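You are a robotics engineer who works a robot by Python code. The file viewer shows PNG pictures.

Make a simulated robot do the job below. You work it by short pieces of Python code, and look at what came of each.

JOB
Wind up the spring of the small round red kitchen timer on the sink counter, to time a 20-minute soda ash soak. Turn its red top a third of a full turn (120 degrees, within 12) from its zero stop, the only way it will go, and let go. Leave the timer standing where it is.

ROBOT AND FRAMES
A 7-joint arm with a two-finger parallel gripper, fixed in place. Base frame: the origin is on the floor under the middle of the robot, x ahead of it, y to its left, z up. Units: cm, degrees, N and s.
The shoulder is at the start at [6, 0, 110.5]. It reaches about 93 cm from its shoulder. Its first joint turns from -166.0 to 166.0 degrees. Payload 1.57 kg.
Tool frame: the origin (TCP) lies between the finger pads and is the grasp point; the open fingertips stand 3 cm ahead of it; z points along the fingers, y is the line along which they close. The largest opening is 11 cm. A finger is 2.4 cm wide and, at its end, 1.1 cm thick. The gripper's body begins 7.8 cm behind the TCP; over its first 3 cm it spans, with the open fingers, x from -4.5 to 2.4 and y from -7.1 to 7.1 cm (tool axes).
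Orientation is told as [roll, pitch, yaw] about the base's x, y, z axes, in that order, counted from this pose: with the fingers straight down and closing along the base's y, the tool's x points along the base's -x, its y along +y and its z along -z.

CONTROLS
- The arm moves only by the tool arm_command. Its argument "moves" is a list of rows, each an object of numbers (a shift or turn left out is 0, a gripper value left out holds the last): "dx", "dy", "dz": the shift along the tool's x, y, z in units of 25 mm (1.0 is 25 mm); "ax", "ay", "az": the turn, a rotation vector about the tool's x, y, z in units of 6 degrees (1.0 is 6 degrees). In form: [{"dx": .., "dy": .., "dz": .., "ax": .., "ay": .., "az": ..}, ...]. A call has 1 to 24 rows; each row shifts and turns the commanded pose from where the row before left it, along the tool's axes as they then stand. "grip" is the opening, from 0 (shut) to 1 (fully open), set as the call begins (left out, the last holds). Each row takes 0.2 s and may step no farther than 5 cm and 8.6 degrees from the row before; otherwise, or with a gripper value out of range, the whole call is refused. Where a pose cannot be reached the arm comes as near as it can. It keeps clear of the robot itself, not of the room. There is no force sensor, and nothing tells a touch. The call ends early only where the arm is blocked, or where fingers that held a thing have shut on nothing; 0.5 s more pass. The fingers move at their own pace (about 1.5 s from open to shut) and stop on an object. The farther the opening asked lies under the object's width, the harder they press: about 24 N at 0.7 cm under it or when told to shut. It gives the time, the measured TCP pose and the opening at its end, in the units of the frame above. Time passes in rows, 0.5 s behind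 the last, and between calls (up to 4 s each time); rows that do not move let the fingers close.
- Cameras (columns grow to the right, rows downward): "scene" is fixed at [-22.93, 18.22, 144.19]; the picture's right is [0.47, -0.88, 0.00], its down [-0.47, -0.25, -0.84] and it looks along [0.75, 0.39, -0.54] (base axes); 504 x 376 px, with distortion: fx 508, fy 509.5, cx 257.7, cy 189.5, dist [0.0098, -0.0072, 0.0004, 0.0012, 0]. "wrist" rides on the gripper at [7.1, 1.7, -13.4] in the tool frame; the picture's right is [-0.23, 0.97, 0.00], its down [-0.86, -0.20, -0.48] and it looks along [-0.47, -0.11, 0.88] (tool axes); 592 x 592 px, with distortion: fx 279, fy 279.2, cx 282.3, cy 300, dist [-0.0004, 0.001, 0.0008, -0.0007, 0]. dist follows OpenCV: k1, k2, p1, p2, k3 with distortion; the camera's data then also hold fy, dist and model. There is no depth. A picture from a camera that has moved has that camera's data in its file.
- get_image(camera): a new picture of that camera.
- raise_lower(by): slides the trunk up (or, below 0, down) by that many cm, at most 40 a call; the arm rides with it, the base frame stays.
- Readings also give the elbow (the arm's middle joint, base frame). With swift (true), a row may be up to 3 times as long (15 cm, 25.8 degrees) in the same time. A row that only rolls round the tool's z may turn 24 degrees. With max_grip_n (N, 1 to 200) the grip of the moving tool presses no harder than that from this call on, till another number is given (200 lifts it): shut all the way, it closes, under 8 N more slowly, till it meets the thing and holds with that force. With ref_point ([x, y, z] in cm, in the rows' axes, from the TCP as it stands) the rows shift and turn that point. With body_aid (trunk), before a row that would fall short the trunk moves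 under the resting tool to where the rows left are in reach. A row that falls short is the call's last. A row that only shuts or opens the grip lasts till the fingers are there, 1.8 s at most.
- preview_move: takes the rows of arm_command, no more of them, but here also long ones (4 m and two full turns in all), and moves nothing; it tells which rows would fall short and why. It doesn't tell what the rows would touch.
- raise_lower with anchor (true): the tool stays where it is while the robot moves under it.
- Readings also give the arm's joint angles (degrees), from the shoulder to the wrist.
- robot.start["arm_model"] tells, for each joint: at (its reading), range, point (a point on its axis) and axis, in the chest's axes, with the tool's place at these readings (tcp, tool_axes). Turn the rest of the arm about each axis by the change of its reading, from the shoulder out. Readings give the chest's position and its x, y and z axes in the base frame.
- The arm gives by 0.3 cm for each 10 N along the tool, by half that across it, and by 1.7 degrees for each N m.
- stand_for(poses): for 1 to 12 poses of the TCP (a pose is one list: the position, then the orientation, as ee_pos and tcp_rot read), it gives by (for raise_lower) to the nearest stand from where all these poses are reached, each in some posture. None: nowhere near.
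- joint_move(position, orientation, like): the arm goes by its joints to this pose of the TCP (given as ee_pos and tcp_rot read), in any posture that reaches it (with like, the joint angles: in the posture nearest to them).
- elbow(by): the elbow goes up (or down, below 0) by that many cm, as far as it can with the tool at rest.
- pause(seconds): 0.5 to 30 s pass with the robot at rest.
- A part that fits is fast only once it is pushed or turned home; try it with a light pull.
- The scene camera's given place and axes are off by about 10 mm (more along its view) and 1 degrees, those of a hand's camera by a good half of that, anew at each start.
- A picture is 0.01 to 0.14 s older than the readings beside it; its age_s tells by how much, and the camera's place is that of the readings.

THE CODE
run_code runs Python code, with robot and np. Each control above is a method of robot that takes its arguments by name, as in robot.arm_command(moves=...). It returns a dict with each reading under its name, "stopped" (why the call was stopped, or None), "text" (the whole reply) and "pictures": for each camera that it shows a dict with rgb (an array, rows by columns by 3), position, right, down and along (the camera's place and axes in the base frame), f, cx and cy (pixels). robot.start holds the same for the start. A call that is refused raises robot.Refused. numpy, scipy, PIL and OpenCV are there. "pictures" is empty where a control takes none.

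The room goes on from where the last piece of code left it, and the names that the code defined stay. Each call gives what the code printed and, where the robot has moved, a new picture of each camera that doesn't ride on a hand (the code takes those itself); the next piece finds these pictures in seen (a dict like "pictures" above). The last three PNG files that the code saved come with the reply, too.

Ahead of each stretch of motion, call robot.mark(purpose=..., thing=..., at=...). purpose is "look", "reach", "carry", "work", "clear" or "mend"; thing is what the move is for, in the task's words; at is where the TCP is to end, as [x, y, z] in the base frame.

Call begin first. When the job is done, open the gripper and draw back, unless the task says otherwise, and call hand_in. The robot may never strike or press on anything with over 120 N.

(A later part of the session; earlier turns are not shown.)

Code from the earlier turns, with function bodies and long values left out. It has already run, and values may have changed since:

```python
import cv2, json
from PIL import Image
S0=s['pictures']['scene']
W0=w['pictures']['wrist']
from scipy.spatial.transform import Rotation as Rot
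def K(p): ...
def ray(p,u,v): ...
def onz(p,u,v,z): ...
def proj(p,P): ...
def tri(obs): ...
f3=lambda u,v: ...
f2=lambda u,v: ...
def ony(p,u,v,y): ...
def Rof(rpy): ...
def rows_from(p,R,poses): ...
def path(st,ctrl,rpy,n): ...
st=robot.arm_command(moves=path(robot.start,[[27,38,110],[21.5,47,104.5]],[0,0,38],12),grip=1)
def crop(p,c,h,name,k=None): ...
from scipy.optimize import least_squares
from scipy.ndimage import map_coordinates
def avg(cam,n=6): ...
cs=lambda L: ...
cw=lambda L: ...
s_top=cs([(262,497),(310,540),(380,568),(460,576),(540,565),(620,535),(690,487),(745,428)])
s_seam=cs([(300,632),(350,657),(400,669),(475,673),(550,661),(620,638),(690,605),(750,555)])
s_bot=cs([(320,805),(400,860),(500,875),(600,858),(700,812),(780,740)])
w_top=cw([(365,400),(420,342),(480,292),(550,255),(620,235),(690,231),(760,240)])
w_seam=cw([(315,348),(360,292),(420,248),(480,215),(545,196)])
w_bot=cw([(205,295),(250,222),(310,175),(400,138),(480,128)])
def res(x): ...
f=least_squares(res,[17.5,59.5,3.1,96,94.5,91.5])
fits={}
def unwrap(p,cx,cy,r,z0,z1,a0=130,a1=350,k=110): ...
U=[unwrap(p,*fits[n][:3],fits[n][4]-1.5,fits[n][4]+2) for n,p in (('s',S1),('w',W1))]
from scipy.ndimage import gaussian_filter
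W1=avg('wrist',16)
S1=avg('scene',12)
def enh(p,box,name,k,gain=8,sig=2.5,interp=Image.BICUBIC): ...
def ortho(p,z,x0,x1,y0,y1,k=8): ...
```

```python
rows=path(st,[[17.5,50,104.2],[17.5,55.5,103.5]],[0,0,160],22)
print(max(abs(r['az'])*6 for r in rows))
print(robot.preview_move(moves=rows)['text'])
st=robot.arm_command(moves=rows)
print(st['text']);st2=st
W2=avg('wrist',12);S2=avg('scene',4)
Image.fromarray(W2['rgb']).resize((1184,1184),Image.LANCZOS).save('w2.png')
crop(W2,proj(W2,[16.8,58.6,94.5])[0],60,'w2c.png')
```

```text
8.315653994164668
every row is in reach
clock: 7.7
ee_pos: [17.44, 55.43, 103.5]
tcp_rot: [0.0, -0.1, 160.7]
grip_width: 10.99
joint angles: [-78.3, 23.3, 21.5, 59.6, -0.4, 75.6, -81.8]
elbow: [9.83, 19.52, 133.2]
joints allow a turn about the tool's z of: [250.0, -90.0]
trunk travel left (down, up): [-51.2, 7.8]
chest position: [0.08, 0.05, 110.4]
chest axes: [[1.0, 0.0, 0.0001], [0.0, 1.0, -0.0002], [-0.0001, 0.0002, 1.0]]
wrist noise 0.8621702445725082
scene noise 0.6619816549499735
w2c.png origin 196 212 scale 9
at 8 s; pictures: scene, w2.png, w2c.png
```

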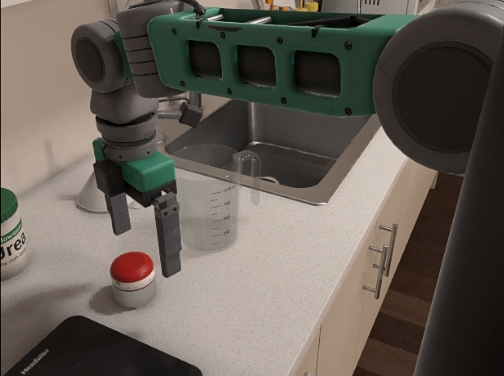

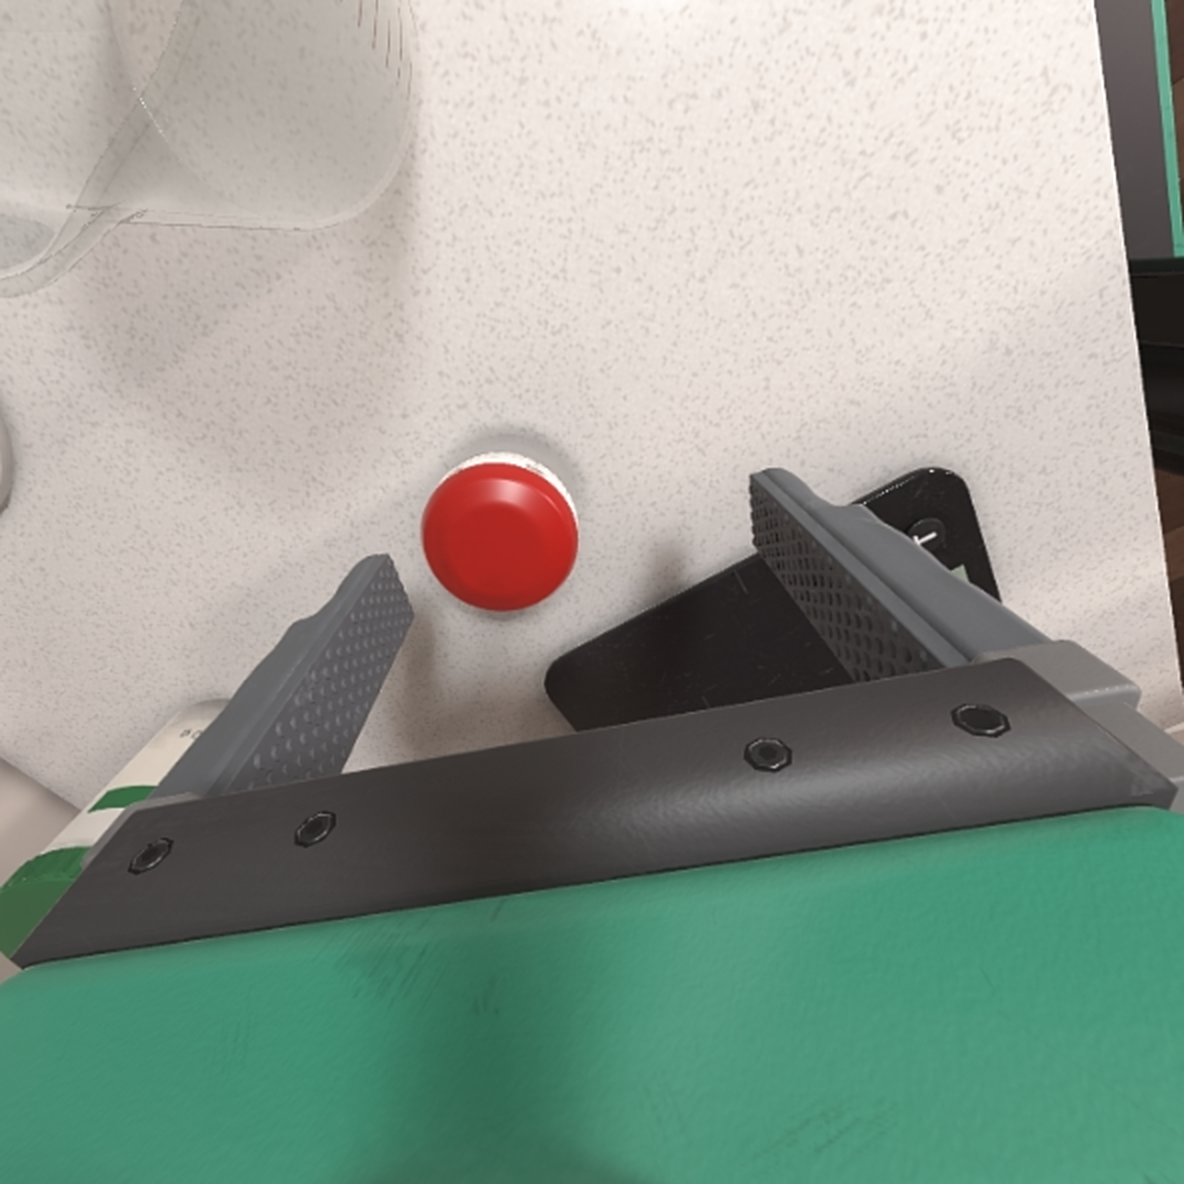

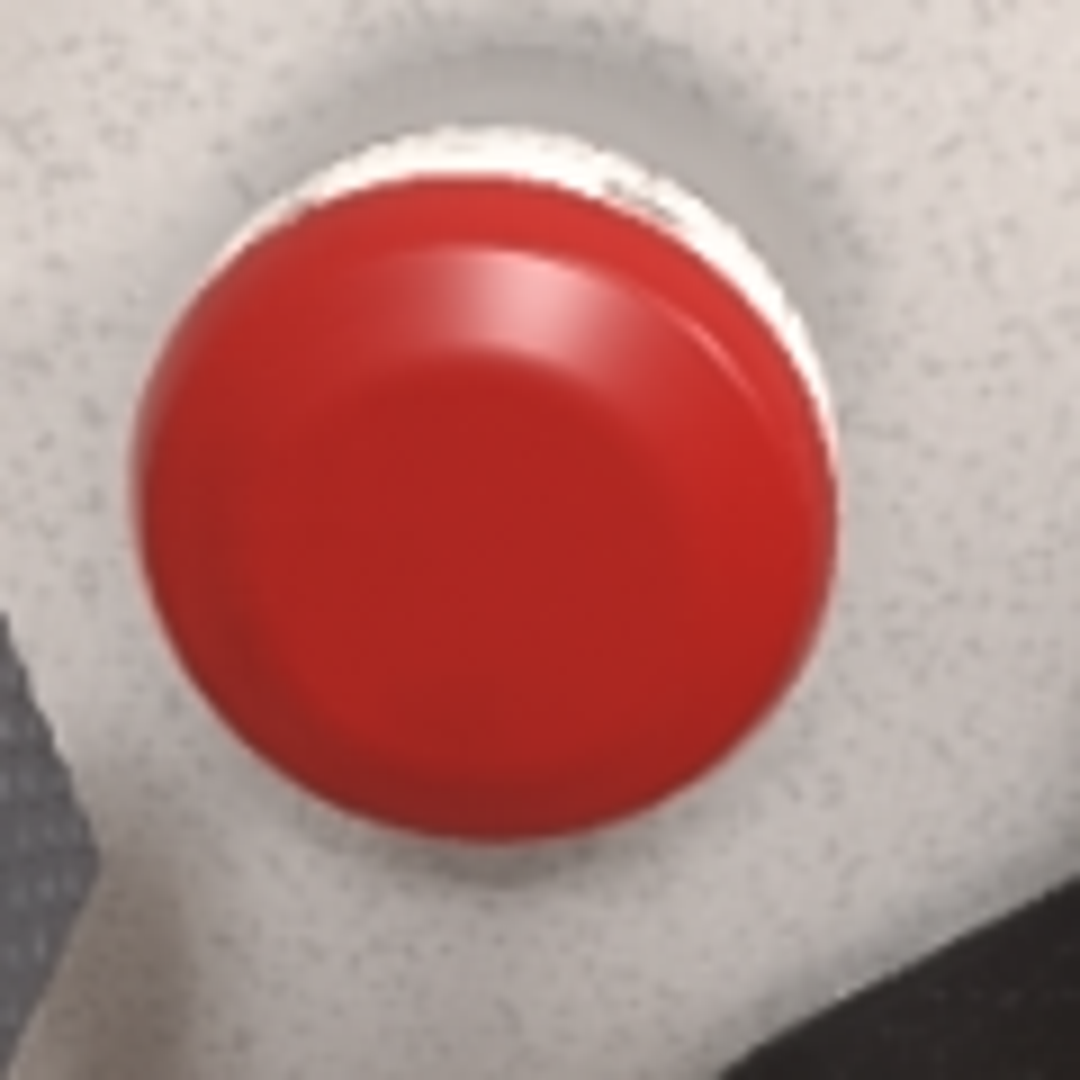

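```python
W2=avg('wrist',24)
cw2=lambda L:[(196+(u+.5)/9-.5,212+(v+.5)/9-.5) for u,v in L]
w2_top=cw2([(215,276),(260,238),(320,203),(390,180),(460,173),(540,181),(610,203),(680,240),(740,290),(790,355),(822,425)])
w2_seam=cw2([(300,192),(370,146),(440,126),(500,124),(570,137),(650,172),(720,222),(780,292),(815,360)])
w2_bot=cw2([(290,130),(370,72),(450,48),(540,46),(640,66),(730,115),(800,195),(838,290)])
def r1(x):
    cx,cy,r,zt,zs=x;o=[]
    for L,z in zip((w2_top,w2_seam,w2_bot),(zt,zs,91.5)):o+=[np.hypot(*(onz(W2,u,v,z)[:2]-[cx,cy]))-r for u,v in L]
    return o
g=least_squares(r1,fits['w']);print(g.x,np.std(g.fun));fits['w2']=g.x
U=unwrap(W2,*g.x[:3],g.x[4]-1.5,g.x[4]+2,250,390,k=150)
Image.fromarray(np.clip((U[...,1]-110)*1.75,0,255).astype(np.uint8)).save('u.png')
c=proj(W2,[g.x[0]+3*np.cos(np.radians(303)),g.x[1]+3*np.sin(np.radians(303)),95.5])[0];crop(W2,c,12,'n1.png')
for z in (90,91,92,93):
    a=ortho(W1,z,12,22,38,48);b=ortho(W2,z,8,26,34,52)
    m=cv2.matchTemplate(b,a,cv2.TM_CCOEFF_NORMED);_,mx,_,l=cv2.minMaxLoc(m);print(z,mx,(np.array(l)-32)/8)
    a=ortho(W0,z,23,29,40,48);b=ortho(W2,z,19,33,36,52)
    m=cv2.matchTemplate(b,a,cv2.TM_CCOEFF_NORMED);_,mx,_,l=cv2.minMaxLoc(m);print('  0-2',z,mx,(np.array(l)-32)/8)
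```

```text
wrist noise 0.9443265335375418
[17.76452018 58.38144196  3.1528569  96.65928005 95.16888483] 0.044866779747258966
n1.png origin 253 221 scale 45
90 0.8672481775283813 [ 0.375 -0.75 ]
  0-2 90 0.117152638733387 [-2.875  4.   ]
91 0.7045508623123169 [ 0.75  -0.375]
  0-2 91 0.11075915396213531 [ 3.75 -4.  ]
92 0.7726602554321289 [ 1.    -0.125]
  0-2 92 0.08255957812070847 [-3.75  1.75]
93 0.5829521417617798 [1.375 0.25 ]
  0-2 93 0.14631299674510956 [ 4. -4.]
at 8 s; pictures: u.png, n1.png
```

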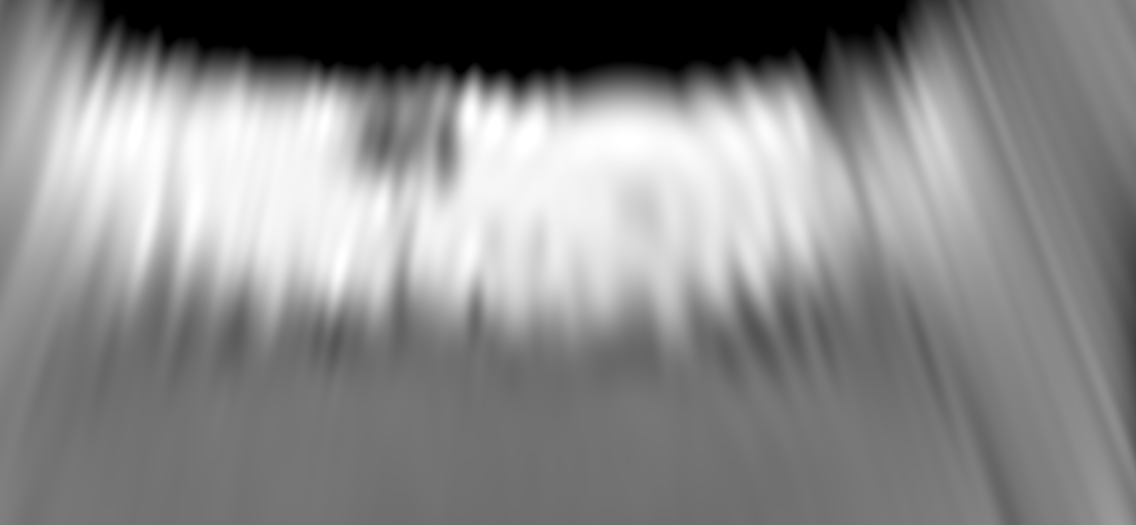

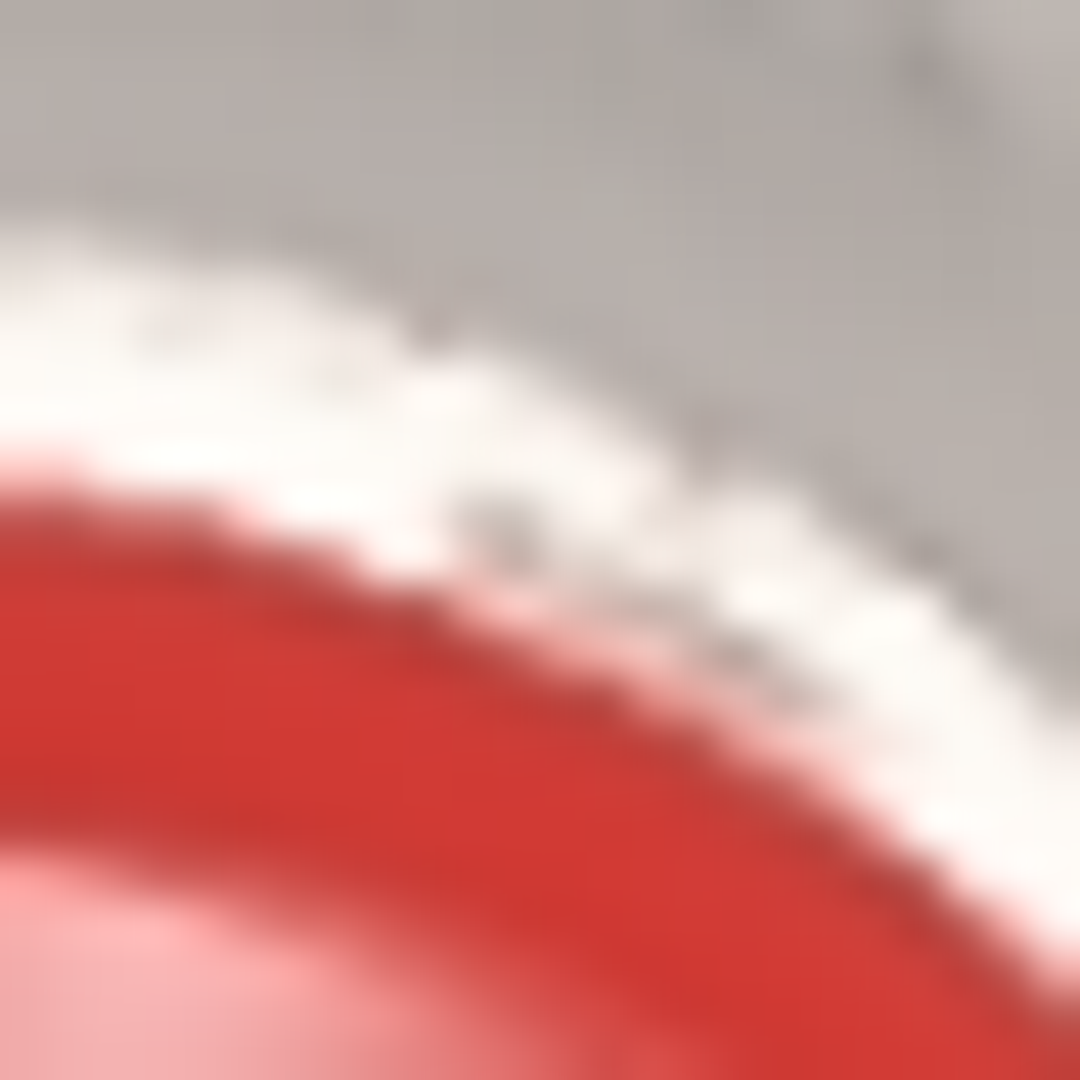

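```python
st1={'ee_pos':[21.6,47.04,104.49],'tcp_rot':[-0.1,0.1,37.7]}
def matches(Wa,Wb,cells,z=90.5,h=2,sr=2,thr=.6):
    M=[]
    for x,y in cells:
        uv=[proj(p,[x,y,z])[0] for p in (Wa,Wb)]
        if not all(25<q[0]<565 and 25<q[1]<340 for q in uv):continue
        a=ortho(Wa,z,x-h,x+h,y-h,y+h,16);b=ortho(Wb,z,x-h-sr,x+h+sr,y-h-sr,y+h+sr,16)
        a=np.clip(a,-8,8);b=np.clip(b,-8,8)
        m=cv2.matchTemplate(b,a,cv2.TM_CCOEFF_NORMED);_,mx,_,l=cv2.minMaxLoc(m)
        if mx>thr:
            d=(np.array(l)-16*sr)/16;M.append((uv[0],proj(Wb,[x+d[0],y+d[1],z])[0],(x,y),d,mx))
    return M
cells=[(x,y) for x in range(6,40,3) for y in range(37,75,3)]
M12=matches(W1,W2,cells,thr=.5);print(len(M12),[(m[2],tuple(m[3])) for m in M12][::4])
def corr(p,d):
    q=dict(p);A=np.array([p['right'],p['down'],p['along']]).T
    B=A@Rot.from_rotvec(np.radians(d[3:])).as_matrix();q['position']=p['position']+A@d[:3];q['right'],q['down'],q['along']=B.T;return q
def tool(s,v): return np.array(s['ee_pos'])+Rof(s['tcp_rot'])@np.array(v,float)
cg=lambda u,v:(144+(u+.5)/8-.5,147+(v+.5)/8-.5)
def BA(x):
    dw,ds=x[:6],x[6:12];zc,cx,cy,r,zt,zs,zb,rb=x[12:20];o=[]
    w0,w1,w2,s=corr(W0,dw),corr(W1,dw+x[20:26]),corr(W2,dw+x[26:32]),corr(S1,ds)
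    o+=list(dw/.45)+list(ds/.8)+list(x[20:32]/.1)
    for a,b,*_ in M12:o+=list((onz(w1,*a,zc)-onz(w2,*b,zc))[:2]/.06)
    for p,Ls in [(s,(s_top,s_seam,s_bot)),(w1,(w_top,w_seam,w_bot)),(w2,(w2_top,w2_seam,w2_bot))]:
        for L,z,rr in zip(Ls,(zt,zs,zb),(r,r,rb)):o+=[(np.hypot(*(onz(p,u,v,z)[:2]-[cx,cy]))-rr)/.07 for u,v in L]
    o+=[(zb-zc-.15)/.2,(rb-r)/.08]
    for v,uv in [((0,-5.5,3),f2(400.5,583.5)),((0,5.5,3),f2(751,508))]:o+=list((proj(corr(W2,dw),tool(st2,v))[0]-uv)/1.5)
    for s_,v,uv in [(st1,(1,6.05,3),cg(208,872)),(st1,(1,-6.05,3),cg(936,786)),(robot.start,(1,6.05,3),f3(1036,436)),(robot.start,(1,-6.05,3),f3(1303,495))]:o+=list((proj(s,tool(s_,v))[0]-uv)/1.2)
    ob=[(s,*f3(679,698)),(w0,*f2(996,175)),(w1,*f2(563,708))];X=tri(ob)[0]
    for p,u,v in ob:o+=list((proj(p,X)[0]-[u,v])/1.)
    return np.array(o)
x0=np.r_[np.zeros(12),91,17.2,58.5,3,96.3,94.8,91.2,3,np.zeros(12)]
B=least_squares(BA,x0,loss='soft_l1');np.set_printoptions(suppress=True,precision=2)
print(B.x[:6],B.x[6:12],B.x[12:20],B.x[20:]);print(np.sqrt(np.diag(np.linalg.inv(B.jac.T@B.jac)))[12:20]);print(B.fun[-20:],np.std(B.fun))
dw,ds=B.x[:6],B.x[6:12]
print('spout',tri([(corr(S0,ds),*f3(493,512)),(corr(W2,dw),*f2(0,295))]))
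print('top',tri([(corr(S0,ds),90+490/12,235+325/12),(corr(W2,dw),*cw2([(478,560)])[0])]))
```

```text
55 [((6, 55), (np.float64(-0.0625), np.float64(-1.1875))), ((9, 49), (np.float64(0.125), np.float64(1.9375))), ((9, 61), (np.float64(0.1875), np.float64(-1.875))), ((12, 43), (np.float64(0.5625), np.float64(-0.5625))), ((12, 67), (np.float64(0.5625), np.float64(-0.625))), ((15, 46), (np.float64(0.5625), np.float64(-0.5625))), ((15, 61), (np.float64(-1.75), np.float64(-2.0))), ((18, 46), (np.float64(0.5625), np.float64(-0.5625))), ((21, 40), (np.float64(0.5625), np.float64(-0.625))), ((21, 52), (np.float64(0.5625), np.float64(-0.5625))), ((24, 46), (np.float64(0.5625), np.float64(-0.5625))), ((24, 58), (np.float64(0.5625), np.float64(-0.5))), ((27, 55), (np.float64(0.5625), np.float64(-0.5))), ((30, 52), (np.float64(0.5625), np.float64(-0.5)))]
[ 0.04  0.11  0.81 -0.01 -0.16 -0.13] [ 0.02  0.29 -0.61  0.05  0.98  0.53] [91.69 17.48 58.39  3.01 96.52 94.98 91.92  3.08] [ 0.01  0.07  0.03 -0.16 -0.   -0.1   0.09  0.05  0.03  0.06  0.02  0.14]
[0.3  0.11 0.16 0.05 0.26 0.27 0.3  0.05]
[ 0.39  0.87 -0.93 -0.24  0.17 -0.61 -0.84  1.01 -0.77  0.6   0.6  -0.25
  0.75 -0.51 -0.69  0.66 -0.28 -0.32 -0.98  1.4 ] 4.619822775909534
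spout (array([ 27.36,  58.59, 107.21]), [array([-0.1, -0. ]), array([ 0.3, -0.5])])
top (array([17.61, 58.37, 97.44]), [array([0.3, 0.1]), array([-0.3,  0.5])])
at 8 s; pictures: none, as the robot has not moved
```

```python
enh(W2,(200,205,300,275),'e2.png',12,gain=18,sig=1.5)
S2=avg('scene',12)
crop(S2,(135,280),32,'s2c.png')
im=cv2.resize(np.clip((S0['rgb'][130:260,150:280].astype(float)-60)*1.7,0,255).astype(np.uint8),None,fx=8,fy=8,interpolation=cv2.INTER_CUBIC);Image.fromarray(im).save('jug.png')
w2=corr(W2,dw);s=corr(S0,ds)
for z in (105,106,107):print(z,[onz(w2,*f2(*a),z)[:2] for a in [(0,295),(50,282),(120,212),(165,100),(215,0)]],[onz(s,*f3(*a),z)[:2] for a in [(490,510),(520,535),(600,545),(682,530)]])
```

```text
scene noise 0.7324255303875341
s2c.png origin 103 248 scale 17
105 [array([28.42, 60.26]), array([28.07, 59.35]), array([28.06, 57.46]), array([28.59, 55.66]), array([28.92, 54.15])] [array([30.49, 61.25]), array([29.12, 58.45]), array([30.11, 54.37]), array([33.19, 51.46])]
106 [array([27.94, 59.51]), array([27.62, 58.68]), array([27.61, 56.96]), array([28.09, 55.33]), array([28.4 , 53.95])] [array([29.11, 60.15]), array([27.78, 57.42]), array([28.74, 53.44]), array([31.74, 50.61])]
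107 [array([27.46, 58.76]), array([27.17, 58.01]), array([27.17, 56.46]), array([27.6 , 54.99]), array([27.87, 53.75])] [array([27.74, 59.04]), array([26.44, 56.39]), array([27.38, 52.51]), array([30.3 , 49.75])]
at 8 s; pictures: e2.png, s2c.png, jug.png
```

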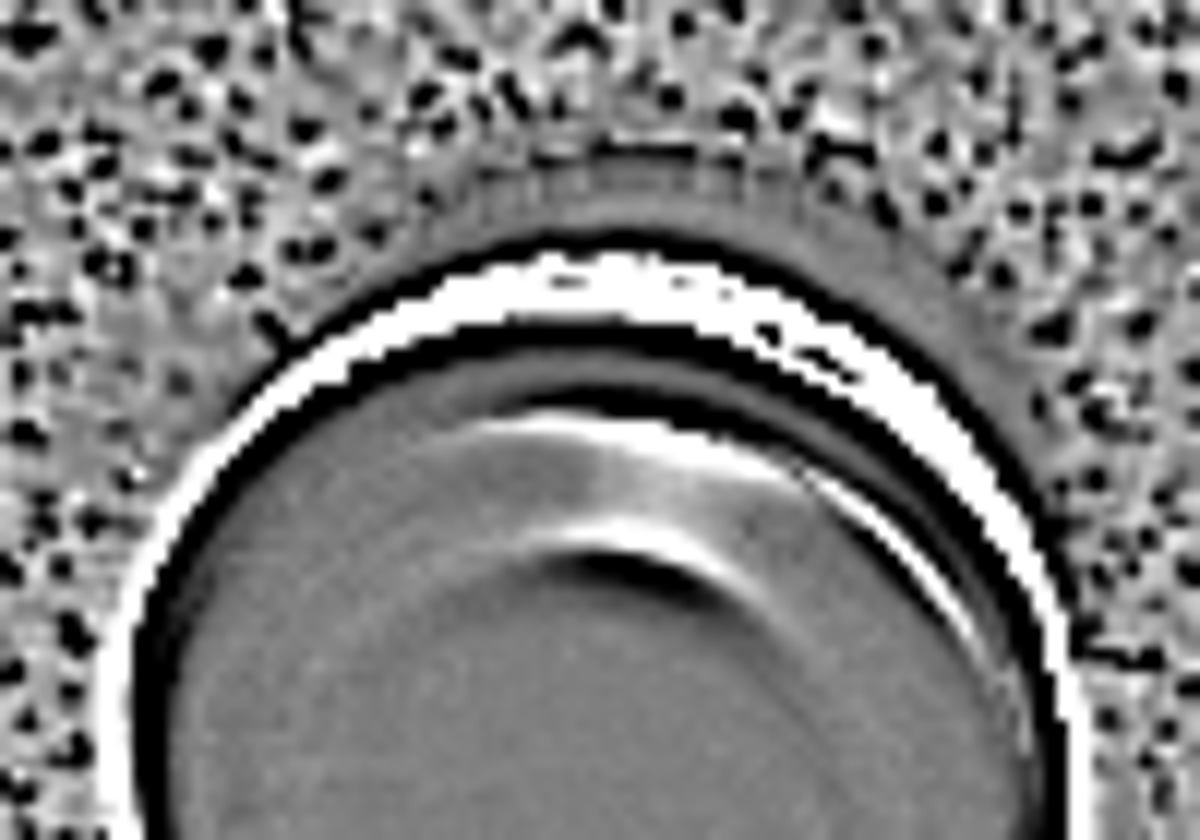

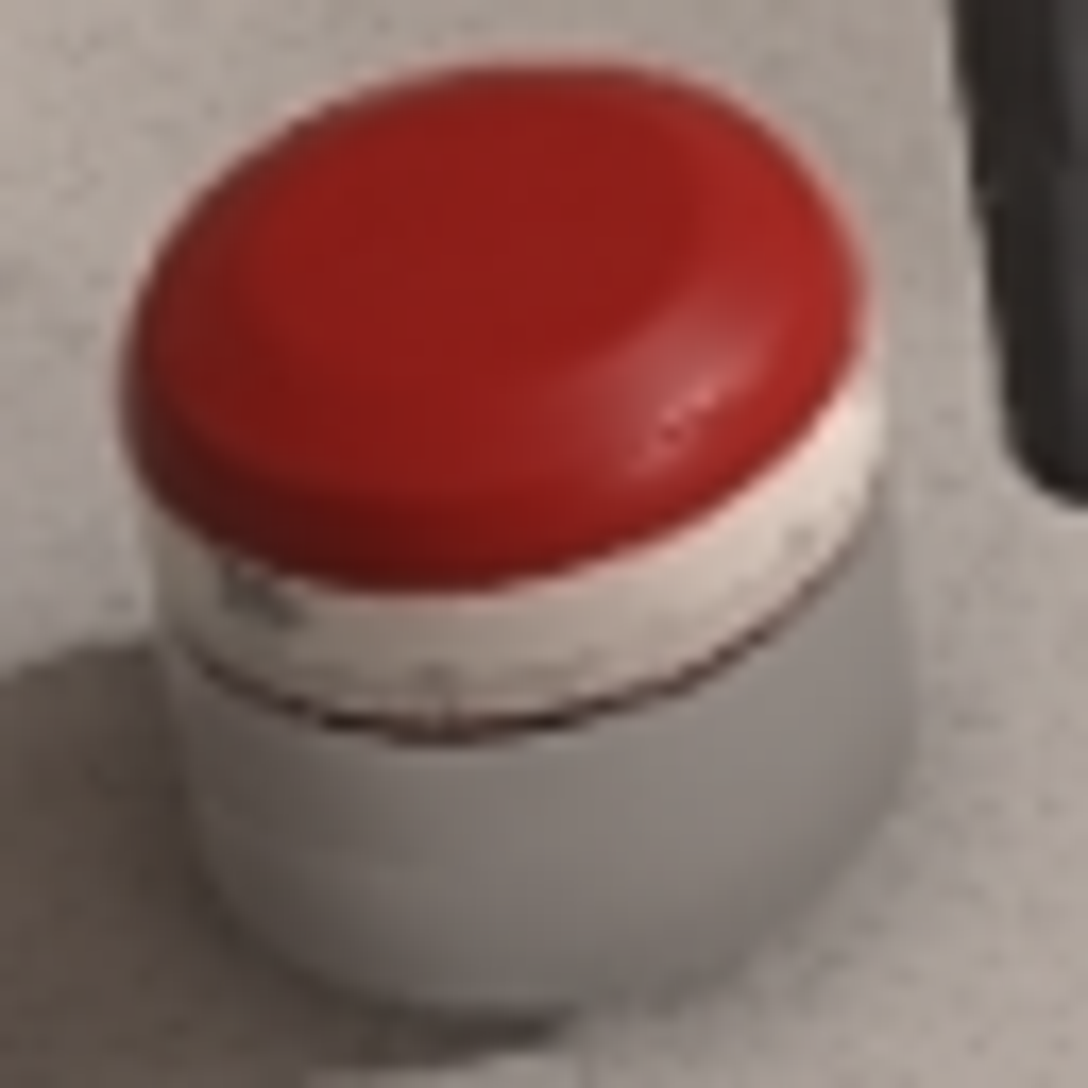

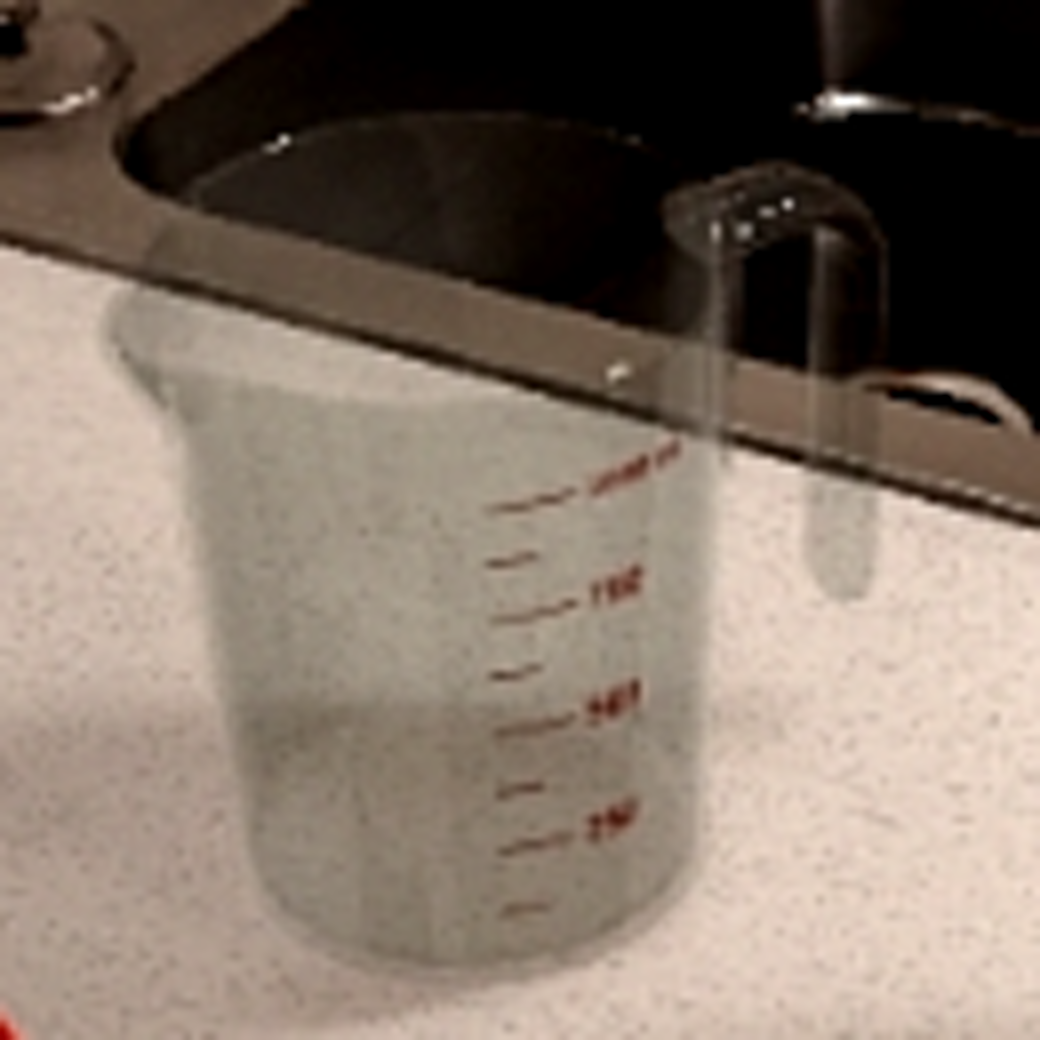

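```python
C=np.array([17.5,58.4])
robot.mark(purpose='reach',thing='red top of the kitchen timer',at=[17.5,58.4,98.5])
rows=path(st,[[*C,103.5],[*C,102],[*C,98.55]],[0,0,240],15)
print(max(abs(r['az'])*6 for r in rows))
pv=robot.preview_move(moves=rows)['text'];print(pv)
if 'every row' in pv:
    st=robot.arm_command(moves=rows,grip=0.8)
    print(st['text']);st3=st
    W3=avg('wrist',16);S3=avg('scene',10)
    Image.fromarray(W3['rgb']).resize((1184,1184),Image.LANCZOS).save('w3.png')
    crop(W3,proj(corr(W3,dw),[*C,95.5])[0],75,'w3c.png');crop(S3,(133,272),45,'s3c.png')
```

```text
7.918249704097175
every row is in reach
clock: 11.1
ee_pos: [17.45, 58.43, 98.51]
tcp_rot: [-0.1, -0.1, -120.0]
grip_width: 8.78
joint angles: [-78.9, 32.2, 20.8, 54.1, 0.1, 72.8, -161.0]
elbow: [10.65, 22.44, 130.02]
joints allow a turn about the tool's z of: [330.0, -10.0]
trunk travel left (down, up): [-51.2, 7.8]
chest position: [0.11, 0.04, 110.4]
chest axes: [[1.0, 0.0, -0.0002], [0.0, 1.0, -0.0001], [0.0002, 0.0001, 1.0]]
wrist noise 1.094883020226124
scene noise 0.725573351897052
w3c.png origin 211 200 scale 7
s3c.png origin 88 227 scale 12
at 11 s; pictures: scene, w3.png, w3c.png, s3c.png
```

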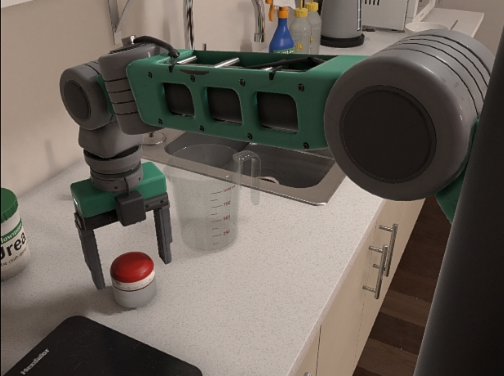

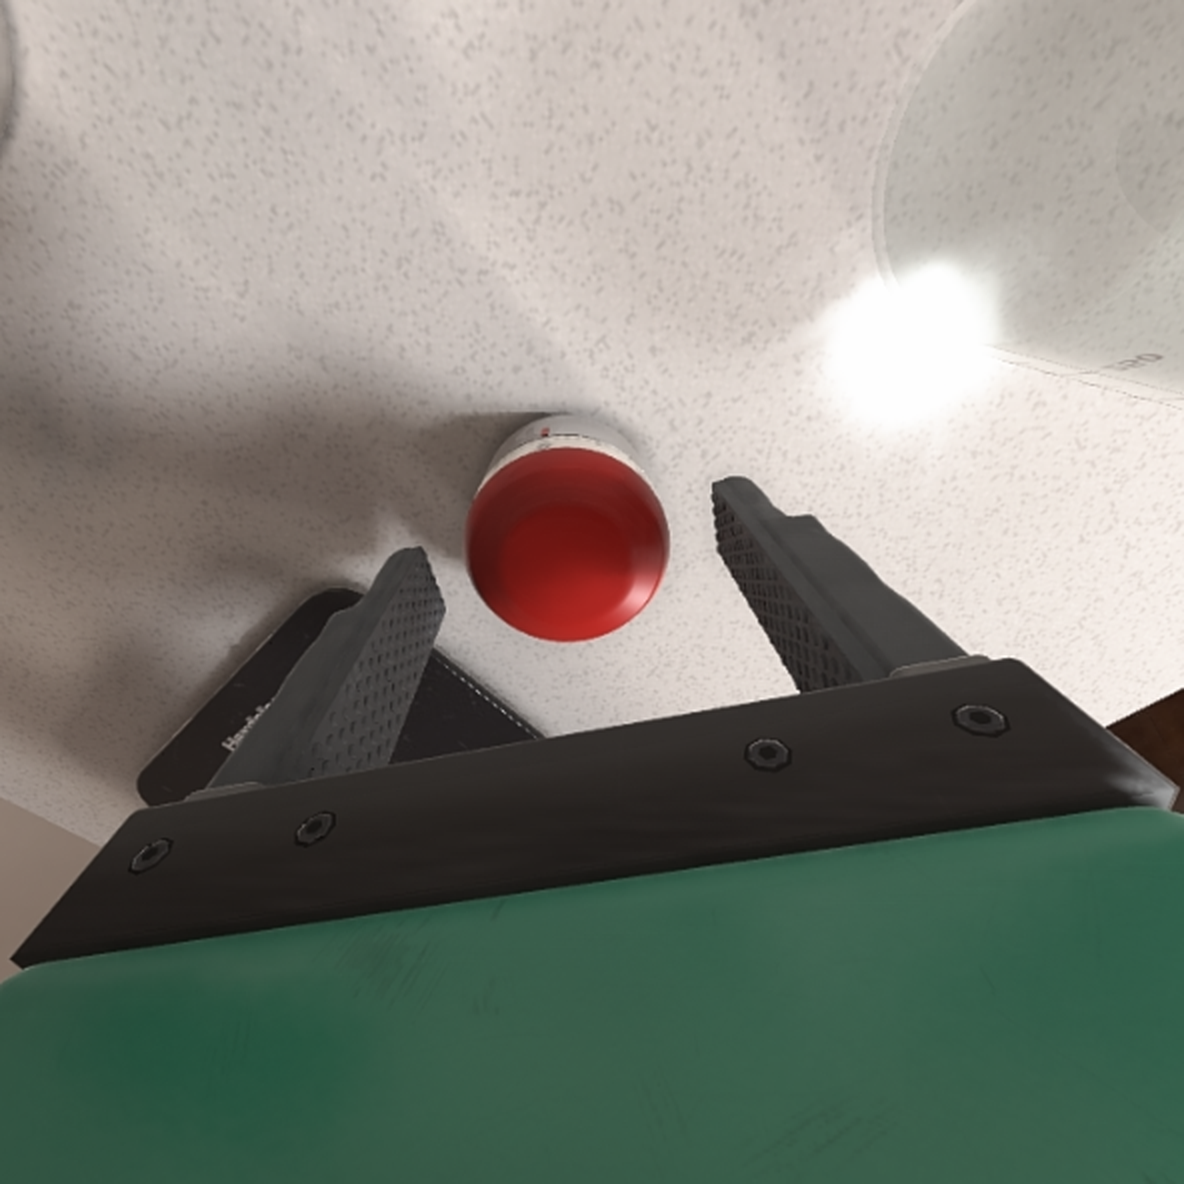

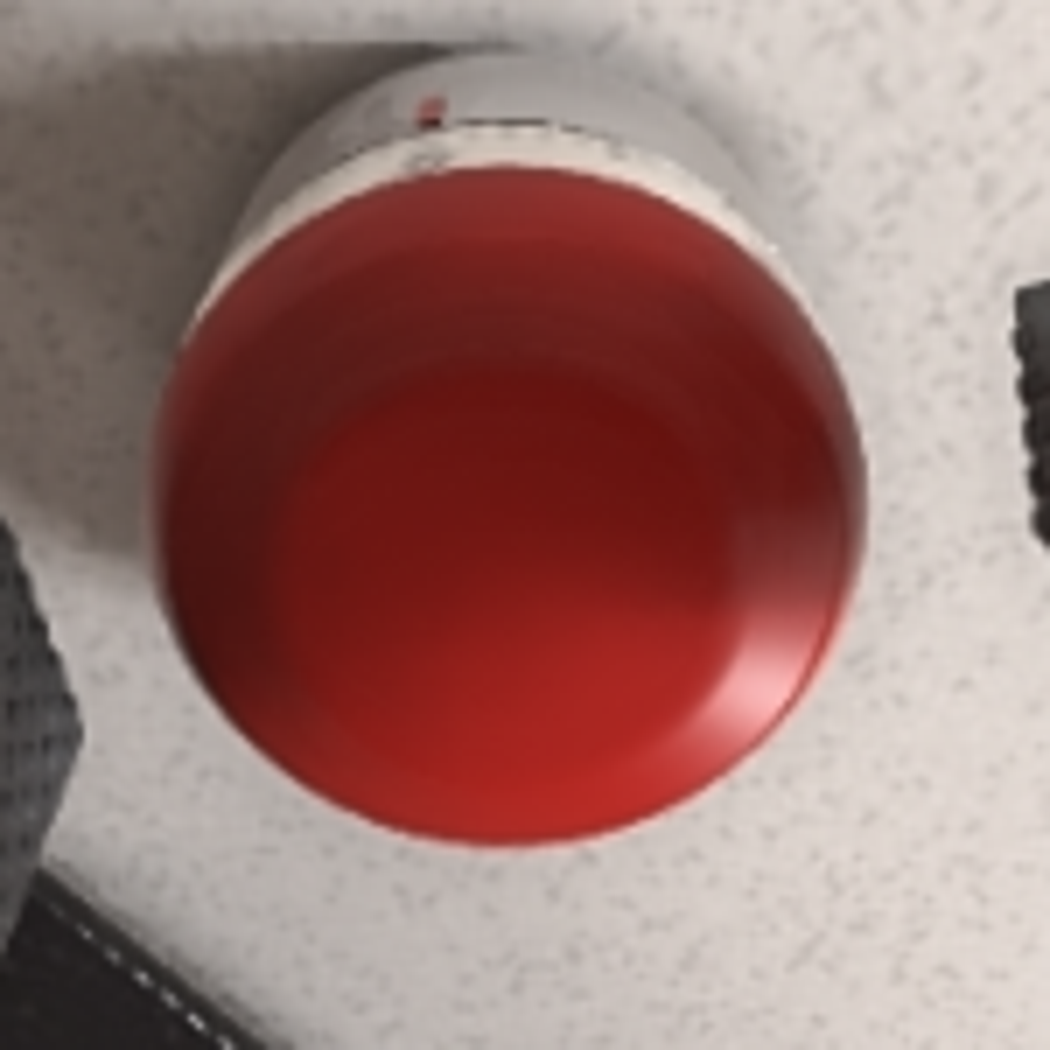

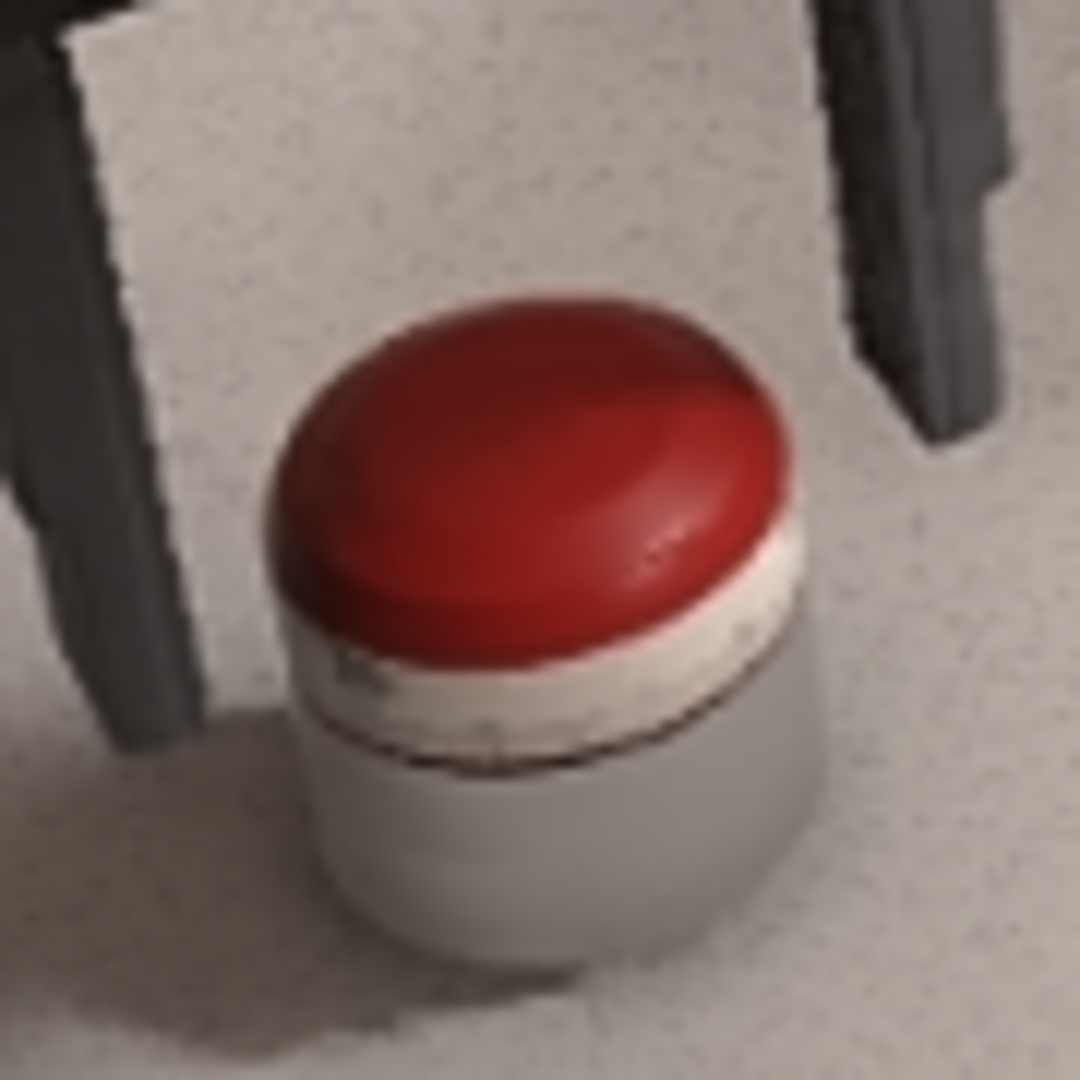

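```python
cw3=lambda L:[(211+(u+.5)/7-.5,200+(v+.5)/7-.5) for u,v in L]
cs3=lambda u,v:(88+(u+.5)/12-.5,227+(v+.5)/12-.5)
w3_top=cw3([(215,300),(260,252),(320,208),(380,182),(450,167),(510,164),(580,171),(650,192),(720,231),(770,278)])
w3_seam=cw3([(270,212),(330,165),(380,142),(470,124),(540,124),(610,138),(680,170),(740,215)])
w3_bot=cw3([(280,152),(340,97),(410,60),(490,46),(580,50),(660,82),(720,130)])
M12=[m for m in M12 if np.hypot(*(m[3]-[.56,-.56]))<.25]
M23=matches(W2,W3,cells,z=91,thr=.55);md=np.median([m[3] for m in M23],0);M23=[m for m in M23 if np.hypot(*(m[3]-md))<.3];print(len(M12),len(M23),md)
def BA2(x):
    o=list(BA(x[:32]));dw,ds=x[:6],x[6:12];zc,cx,cy,r,zt,zs,zb,rb=x[12:20]
    w2,w3,s=corr(W2,dw+x[26:32]),corr(W3,dw+x[32:38]),corr(S1,ds);o+=list(x[32:38]/.1)
    for a,b,*_ in M23:o+=list((onz(w2,*a,zc)-onz(w3,*b,zc))[:2]/.06)
    for L,z,rr in zip((w3_top,w3_seam,w3_bot),(zt,zs,zb),(r,r,rb)):o+=[(np.hypot(*(onz(w3,u,v,z)[:2]-[cx,cy]))-rr)/.07 for u,v in L]
    for v,uv in [((-1,-4.39,3),cs3(207,730)),((-1,4.39,3),cs3(930,450)),((1,4.39,3),cs3(853,348))]:o+=list((proj(s,tool(st3,v))[0]-uv)/.7)
    return np.array(o)
B2=least_squares(BA2,np.r_[B.x,np.zeros(6)],loss='soft_l1')
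print(B2.x[:6],B2.x[6:12],B2.x[12:20],B2.x[20:]);print(np.sqrt(np.diag(np.linalg.inv(B2.jac.T@B2.jac)))[12:20]);print(B2.fun[-6:],np.std(B2.fun))
dw,ds=B2.x[:6],B2.x[6:12];zc,cx,cy,r,zt,zs,zb,rb=B2.x[12:20]
U=unwrap(corr(W3,dw+B2.x[32:38]),cx,cy,r,zs-2.5,zs+2,-20,120,k=150);Image.fromarray(np.clip((U-70)*1.5,0,255).astype(np.uint8)).save('u.png')
```

```text
45 19 [0.06 0.38]
[-0.03  0.07  0.64 -0.24 -0.09 -0.21] [ 0.35  0.1  -1.09 -0.18  0.64  0.22] [91.05 17.45 58.69  3.07 96.08 94.52 91.39  3.13] [ 0.    0.07  0.03 -0.    0.05 -0.03 -0.01  0.03 -0.   -0.02 -0.02  0.01
  0.02  0.03 -0.02 -0.01 -0.01  0.04]
[0.13 0.06 0.07 0.03 0.11 0.12 0.13 0.04]
[ 1.08 -0.79 -1.13  0.07  0.12  1.53] 0.44194028250375283
at 11 s; pictures: u.png
```

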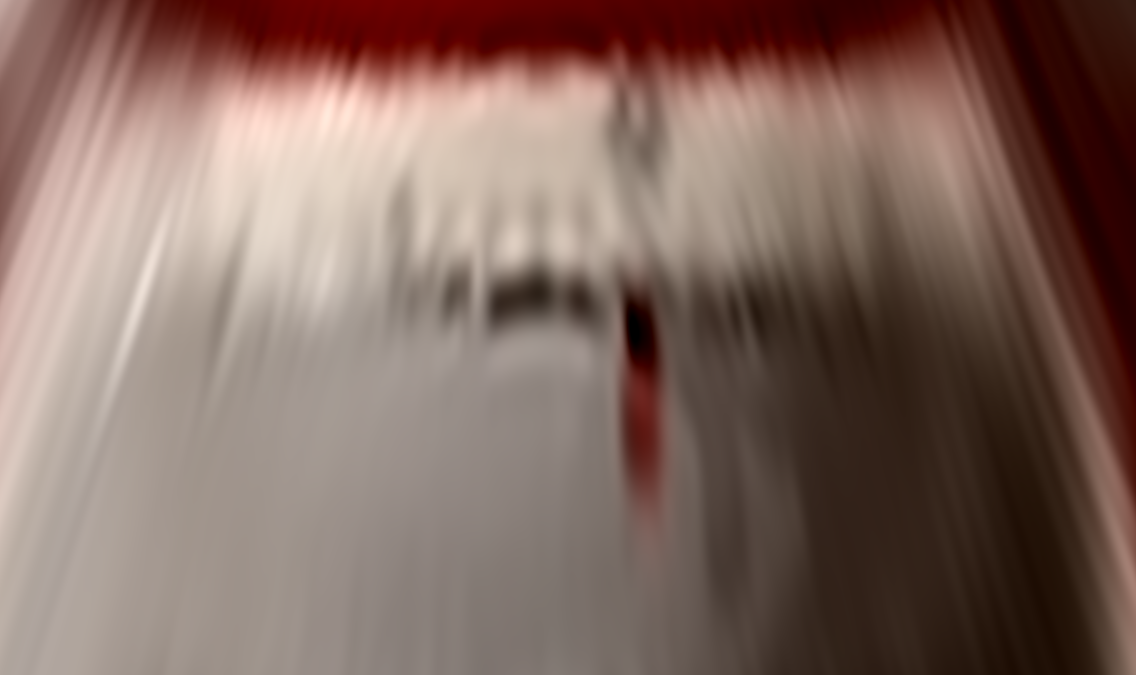

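```python
C=np.array([cx,cy])
robot.mark(purpose='reach',thing='red top of the kitchen timer',at=[float(cx),float(cy),98.05])
st=robot.arm_command(moves=path(st,[[*C,98.05]],[0,0,240],2),grip=0.68);print(st['text'])
st=robot.arm_command(moves=[{}],grip=0);print(st['text']);st4=st
W4=avg('wrist',8);S4=avg('scene',6)
crop(W4,(286,275),75,'w4c.png');crop(S4,(133,272),45,'s4c.png')
```

```text
clock: 11.8
ee_pos: [17.42, 58.83, 98.1]
tcp_rot: [0.0, 0.0, -120.2]
grip_width: 7.52
joint angles: [-78.9, 33.0, 20.7, 53.5, 0.0, 72.7, -160.9]
elbow: [10.45, 22.88, 129.93]
joints allow a turn about the tool's z of: [330.0, -10.0]
trunk travel left (down, up): [-51.2, 7.8]
chest position: [0.09, 0.07, 110.4]
chest axes: [[1.0, 0.0, 0.0], [0.0, 1.0, -0.0003], [0.0, 0.0003, 1.0]]
clock: 13.2
ee_pos: [17.45, 58.56, 98.01]
tcp_rot: [0.0, 0.0, -120.0]
grip_width: 6.1
joint angles: [-79.0, 33.0, 20.8, 53.6, 0.1, 72.7, -160.9]
elbow: [10.3, 23.15, 129.97]
joints allow a turn about the tool's z of: [330.0, -10.0]
trunk travel left (down, up): [-51.2, 7.8]
chest position: [0.09, 0.04, 110.4]
chest axes: [[1.0, 0.0, 0.0], [0.0, 1.0, -0.0001], [0.0, 0.0001, 1.0]]
wrist noise 2.707959814628198
scene noise 0.6968188313018785
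w4c.png origin 211 200 scale 7
s4c.png origin 88 227 scale 12
at 13 s; pictures: scene, w4c.png, s4c.png
```

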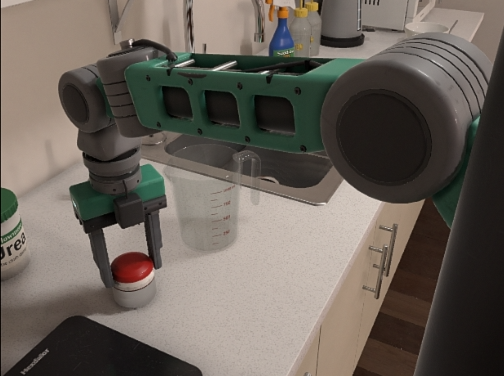

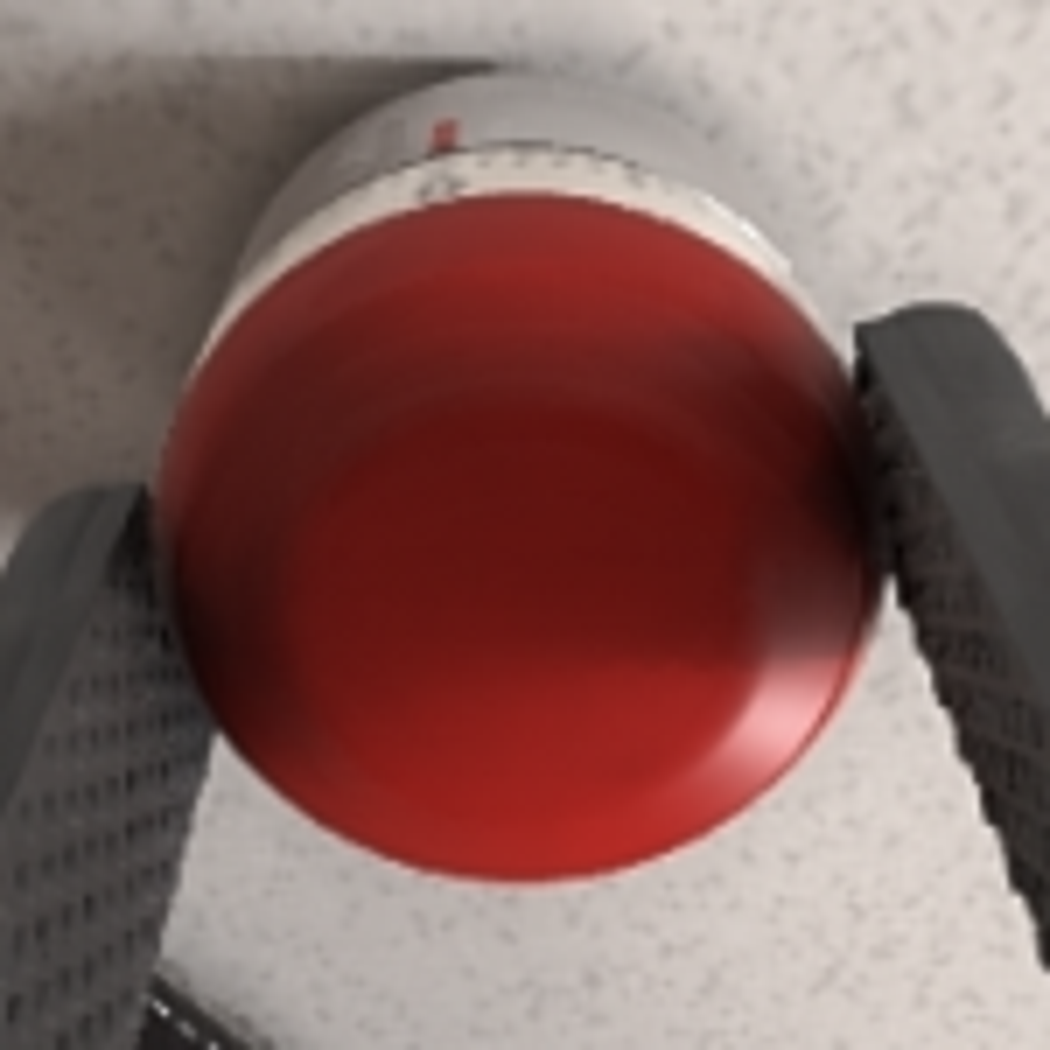

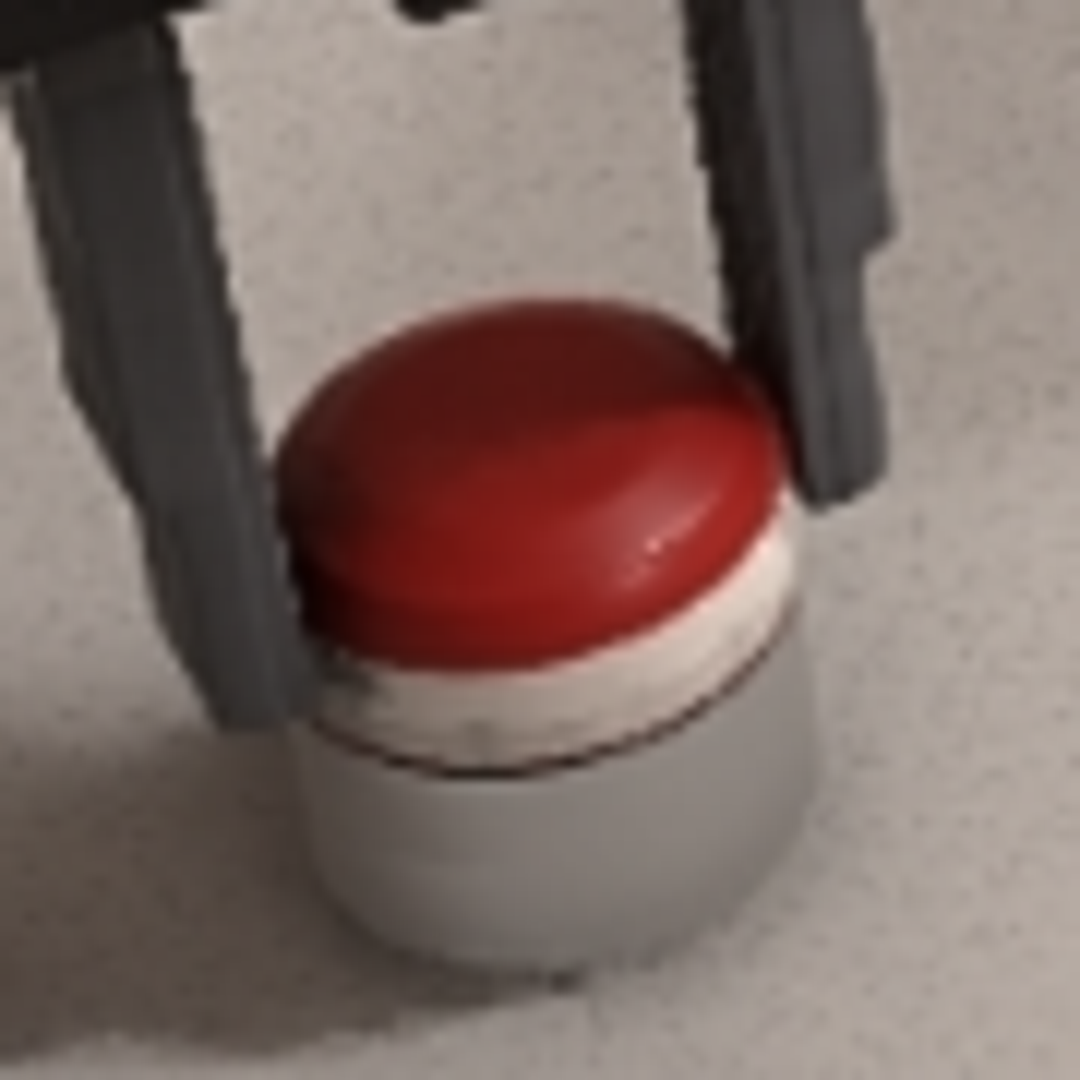

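```python
robot.mark(purpose='work',thing='red top of the kitchen timer',at=[float(cx),float(cy),97.9])
st=robot.arm_command(moves=[{'dz':.06},{'dz':.05},{'az':.5},{'az':1},{'az':1}]);print(st['text']);st5=st
W5=avg('wrist',8);S5=avg('scene',6)
crop(W5,(286,275),75,'w5c.png');crop(S5,(133,272),45,'s5c.png')
def pointer(W):
    w=corr(W,dw);U=unwrap(w,cx,cy,rb,zs-1.3,zs-.4,0,120,k=150);red=(U[...,0]-U[...,1]).mean(0);A=np.linspace(0,120,len(red))
    d=w['position'][:2]-C;ca=np.degrees(np.arctan2(d[1],d[0]));red[np.abs(A-ca)>48]=0
    return round(A[red.argmax()],1),round(red.max()),round(ca,1)
print([pointer(W) for W in (W3,W4,W5)])
```

```text
clock: 14.6
ee_pos: [17.45, 58.77, 98.01]
tcp_rot: [0.0, 0.1, -135.3]
grip_width: 6.1
joint angles: [-79.0, 33.3, 20.5, 53.3, 0.2, 72.8, -145.8]
elbow: [10.37, 22.89, 129.86]
joints allow a turn about the tool's z of: [310.0, -20.0]
trunk travel left (down, up): [-51.2, 7.8]
chest position: [0.07, 0.01, 110.41]
chest axes: [[1.0, 0.0, 0.0001], [0.0, 1.0, 0.0002], [-0.0001, -0.0002, 1.0]]
wrist noise 0.8809236817966736
scene noise 0.6993520309662854
w5c.png origin 211 200 scale 7
s5c.png origin 88 227 scale 12
[(np.float64(59.5), 39, np.float64(46.8)), (np.float64(60.7), 20, np.float64(48.4)), (np.float64(59.6), 31, np.float64(33.4))]
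at 15 s; pictures: scene, w5c.png, s5c.png
```

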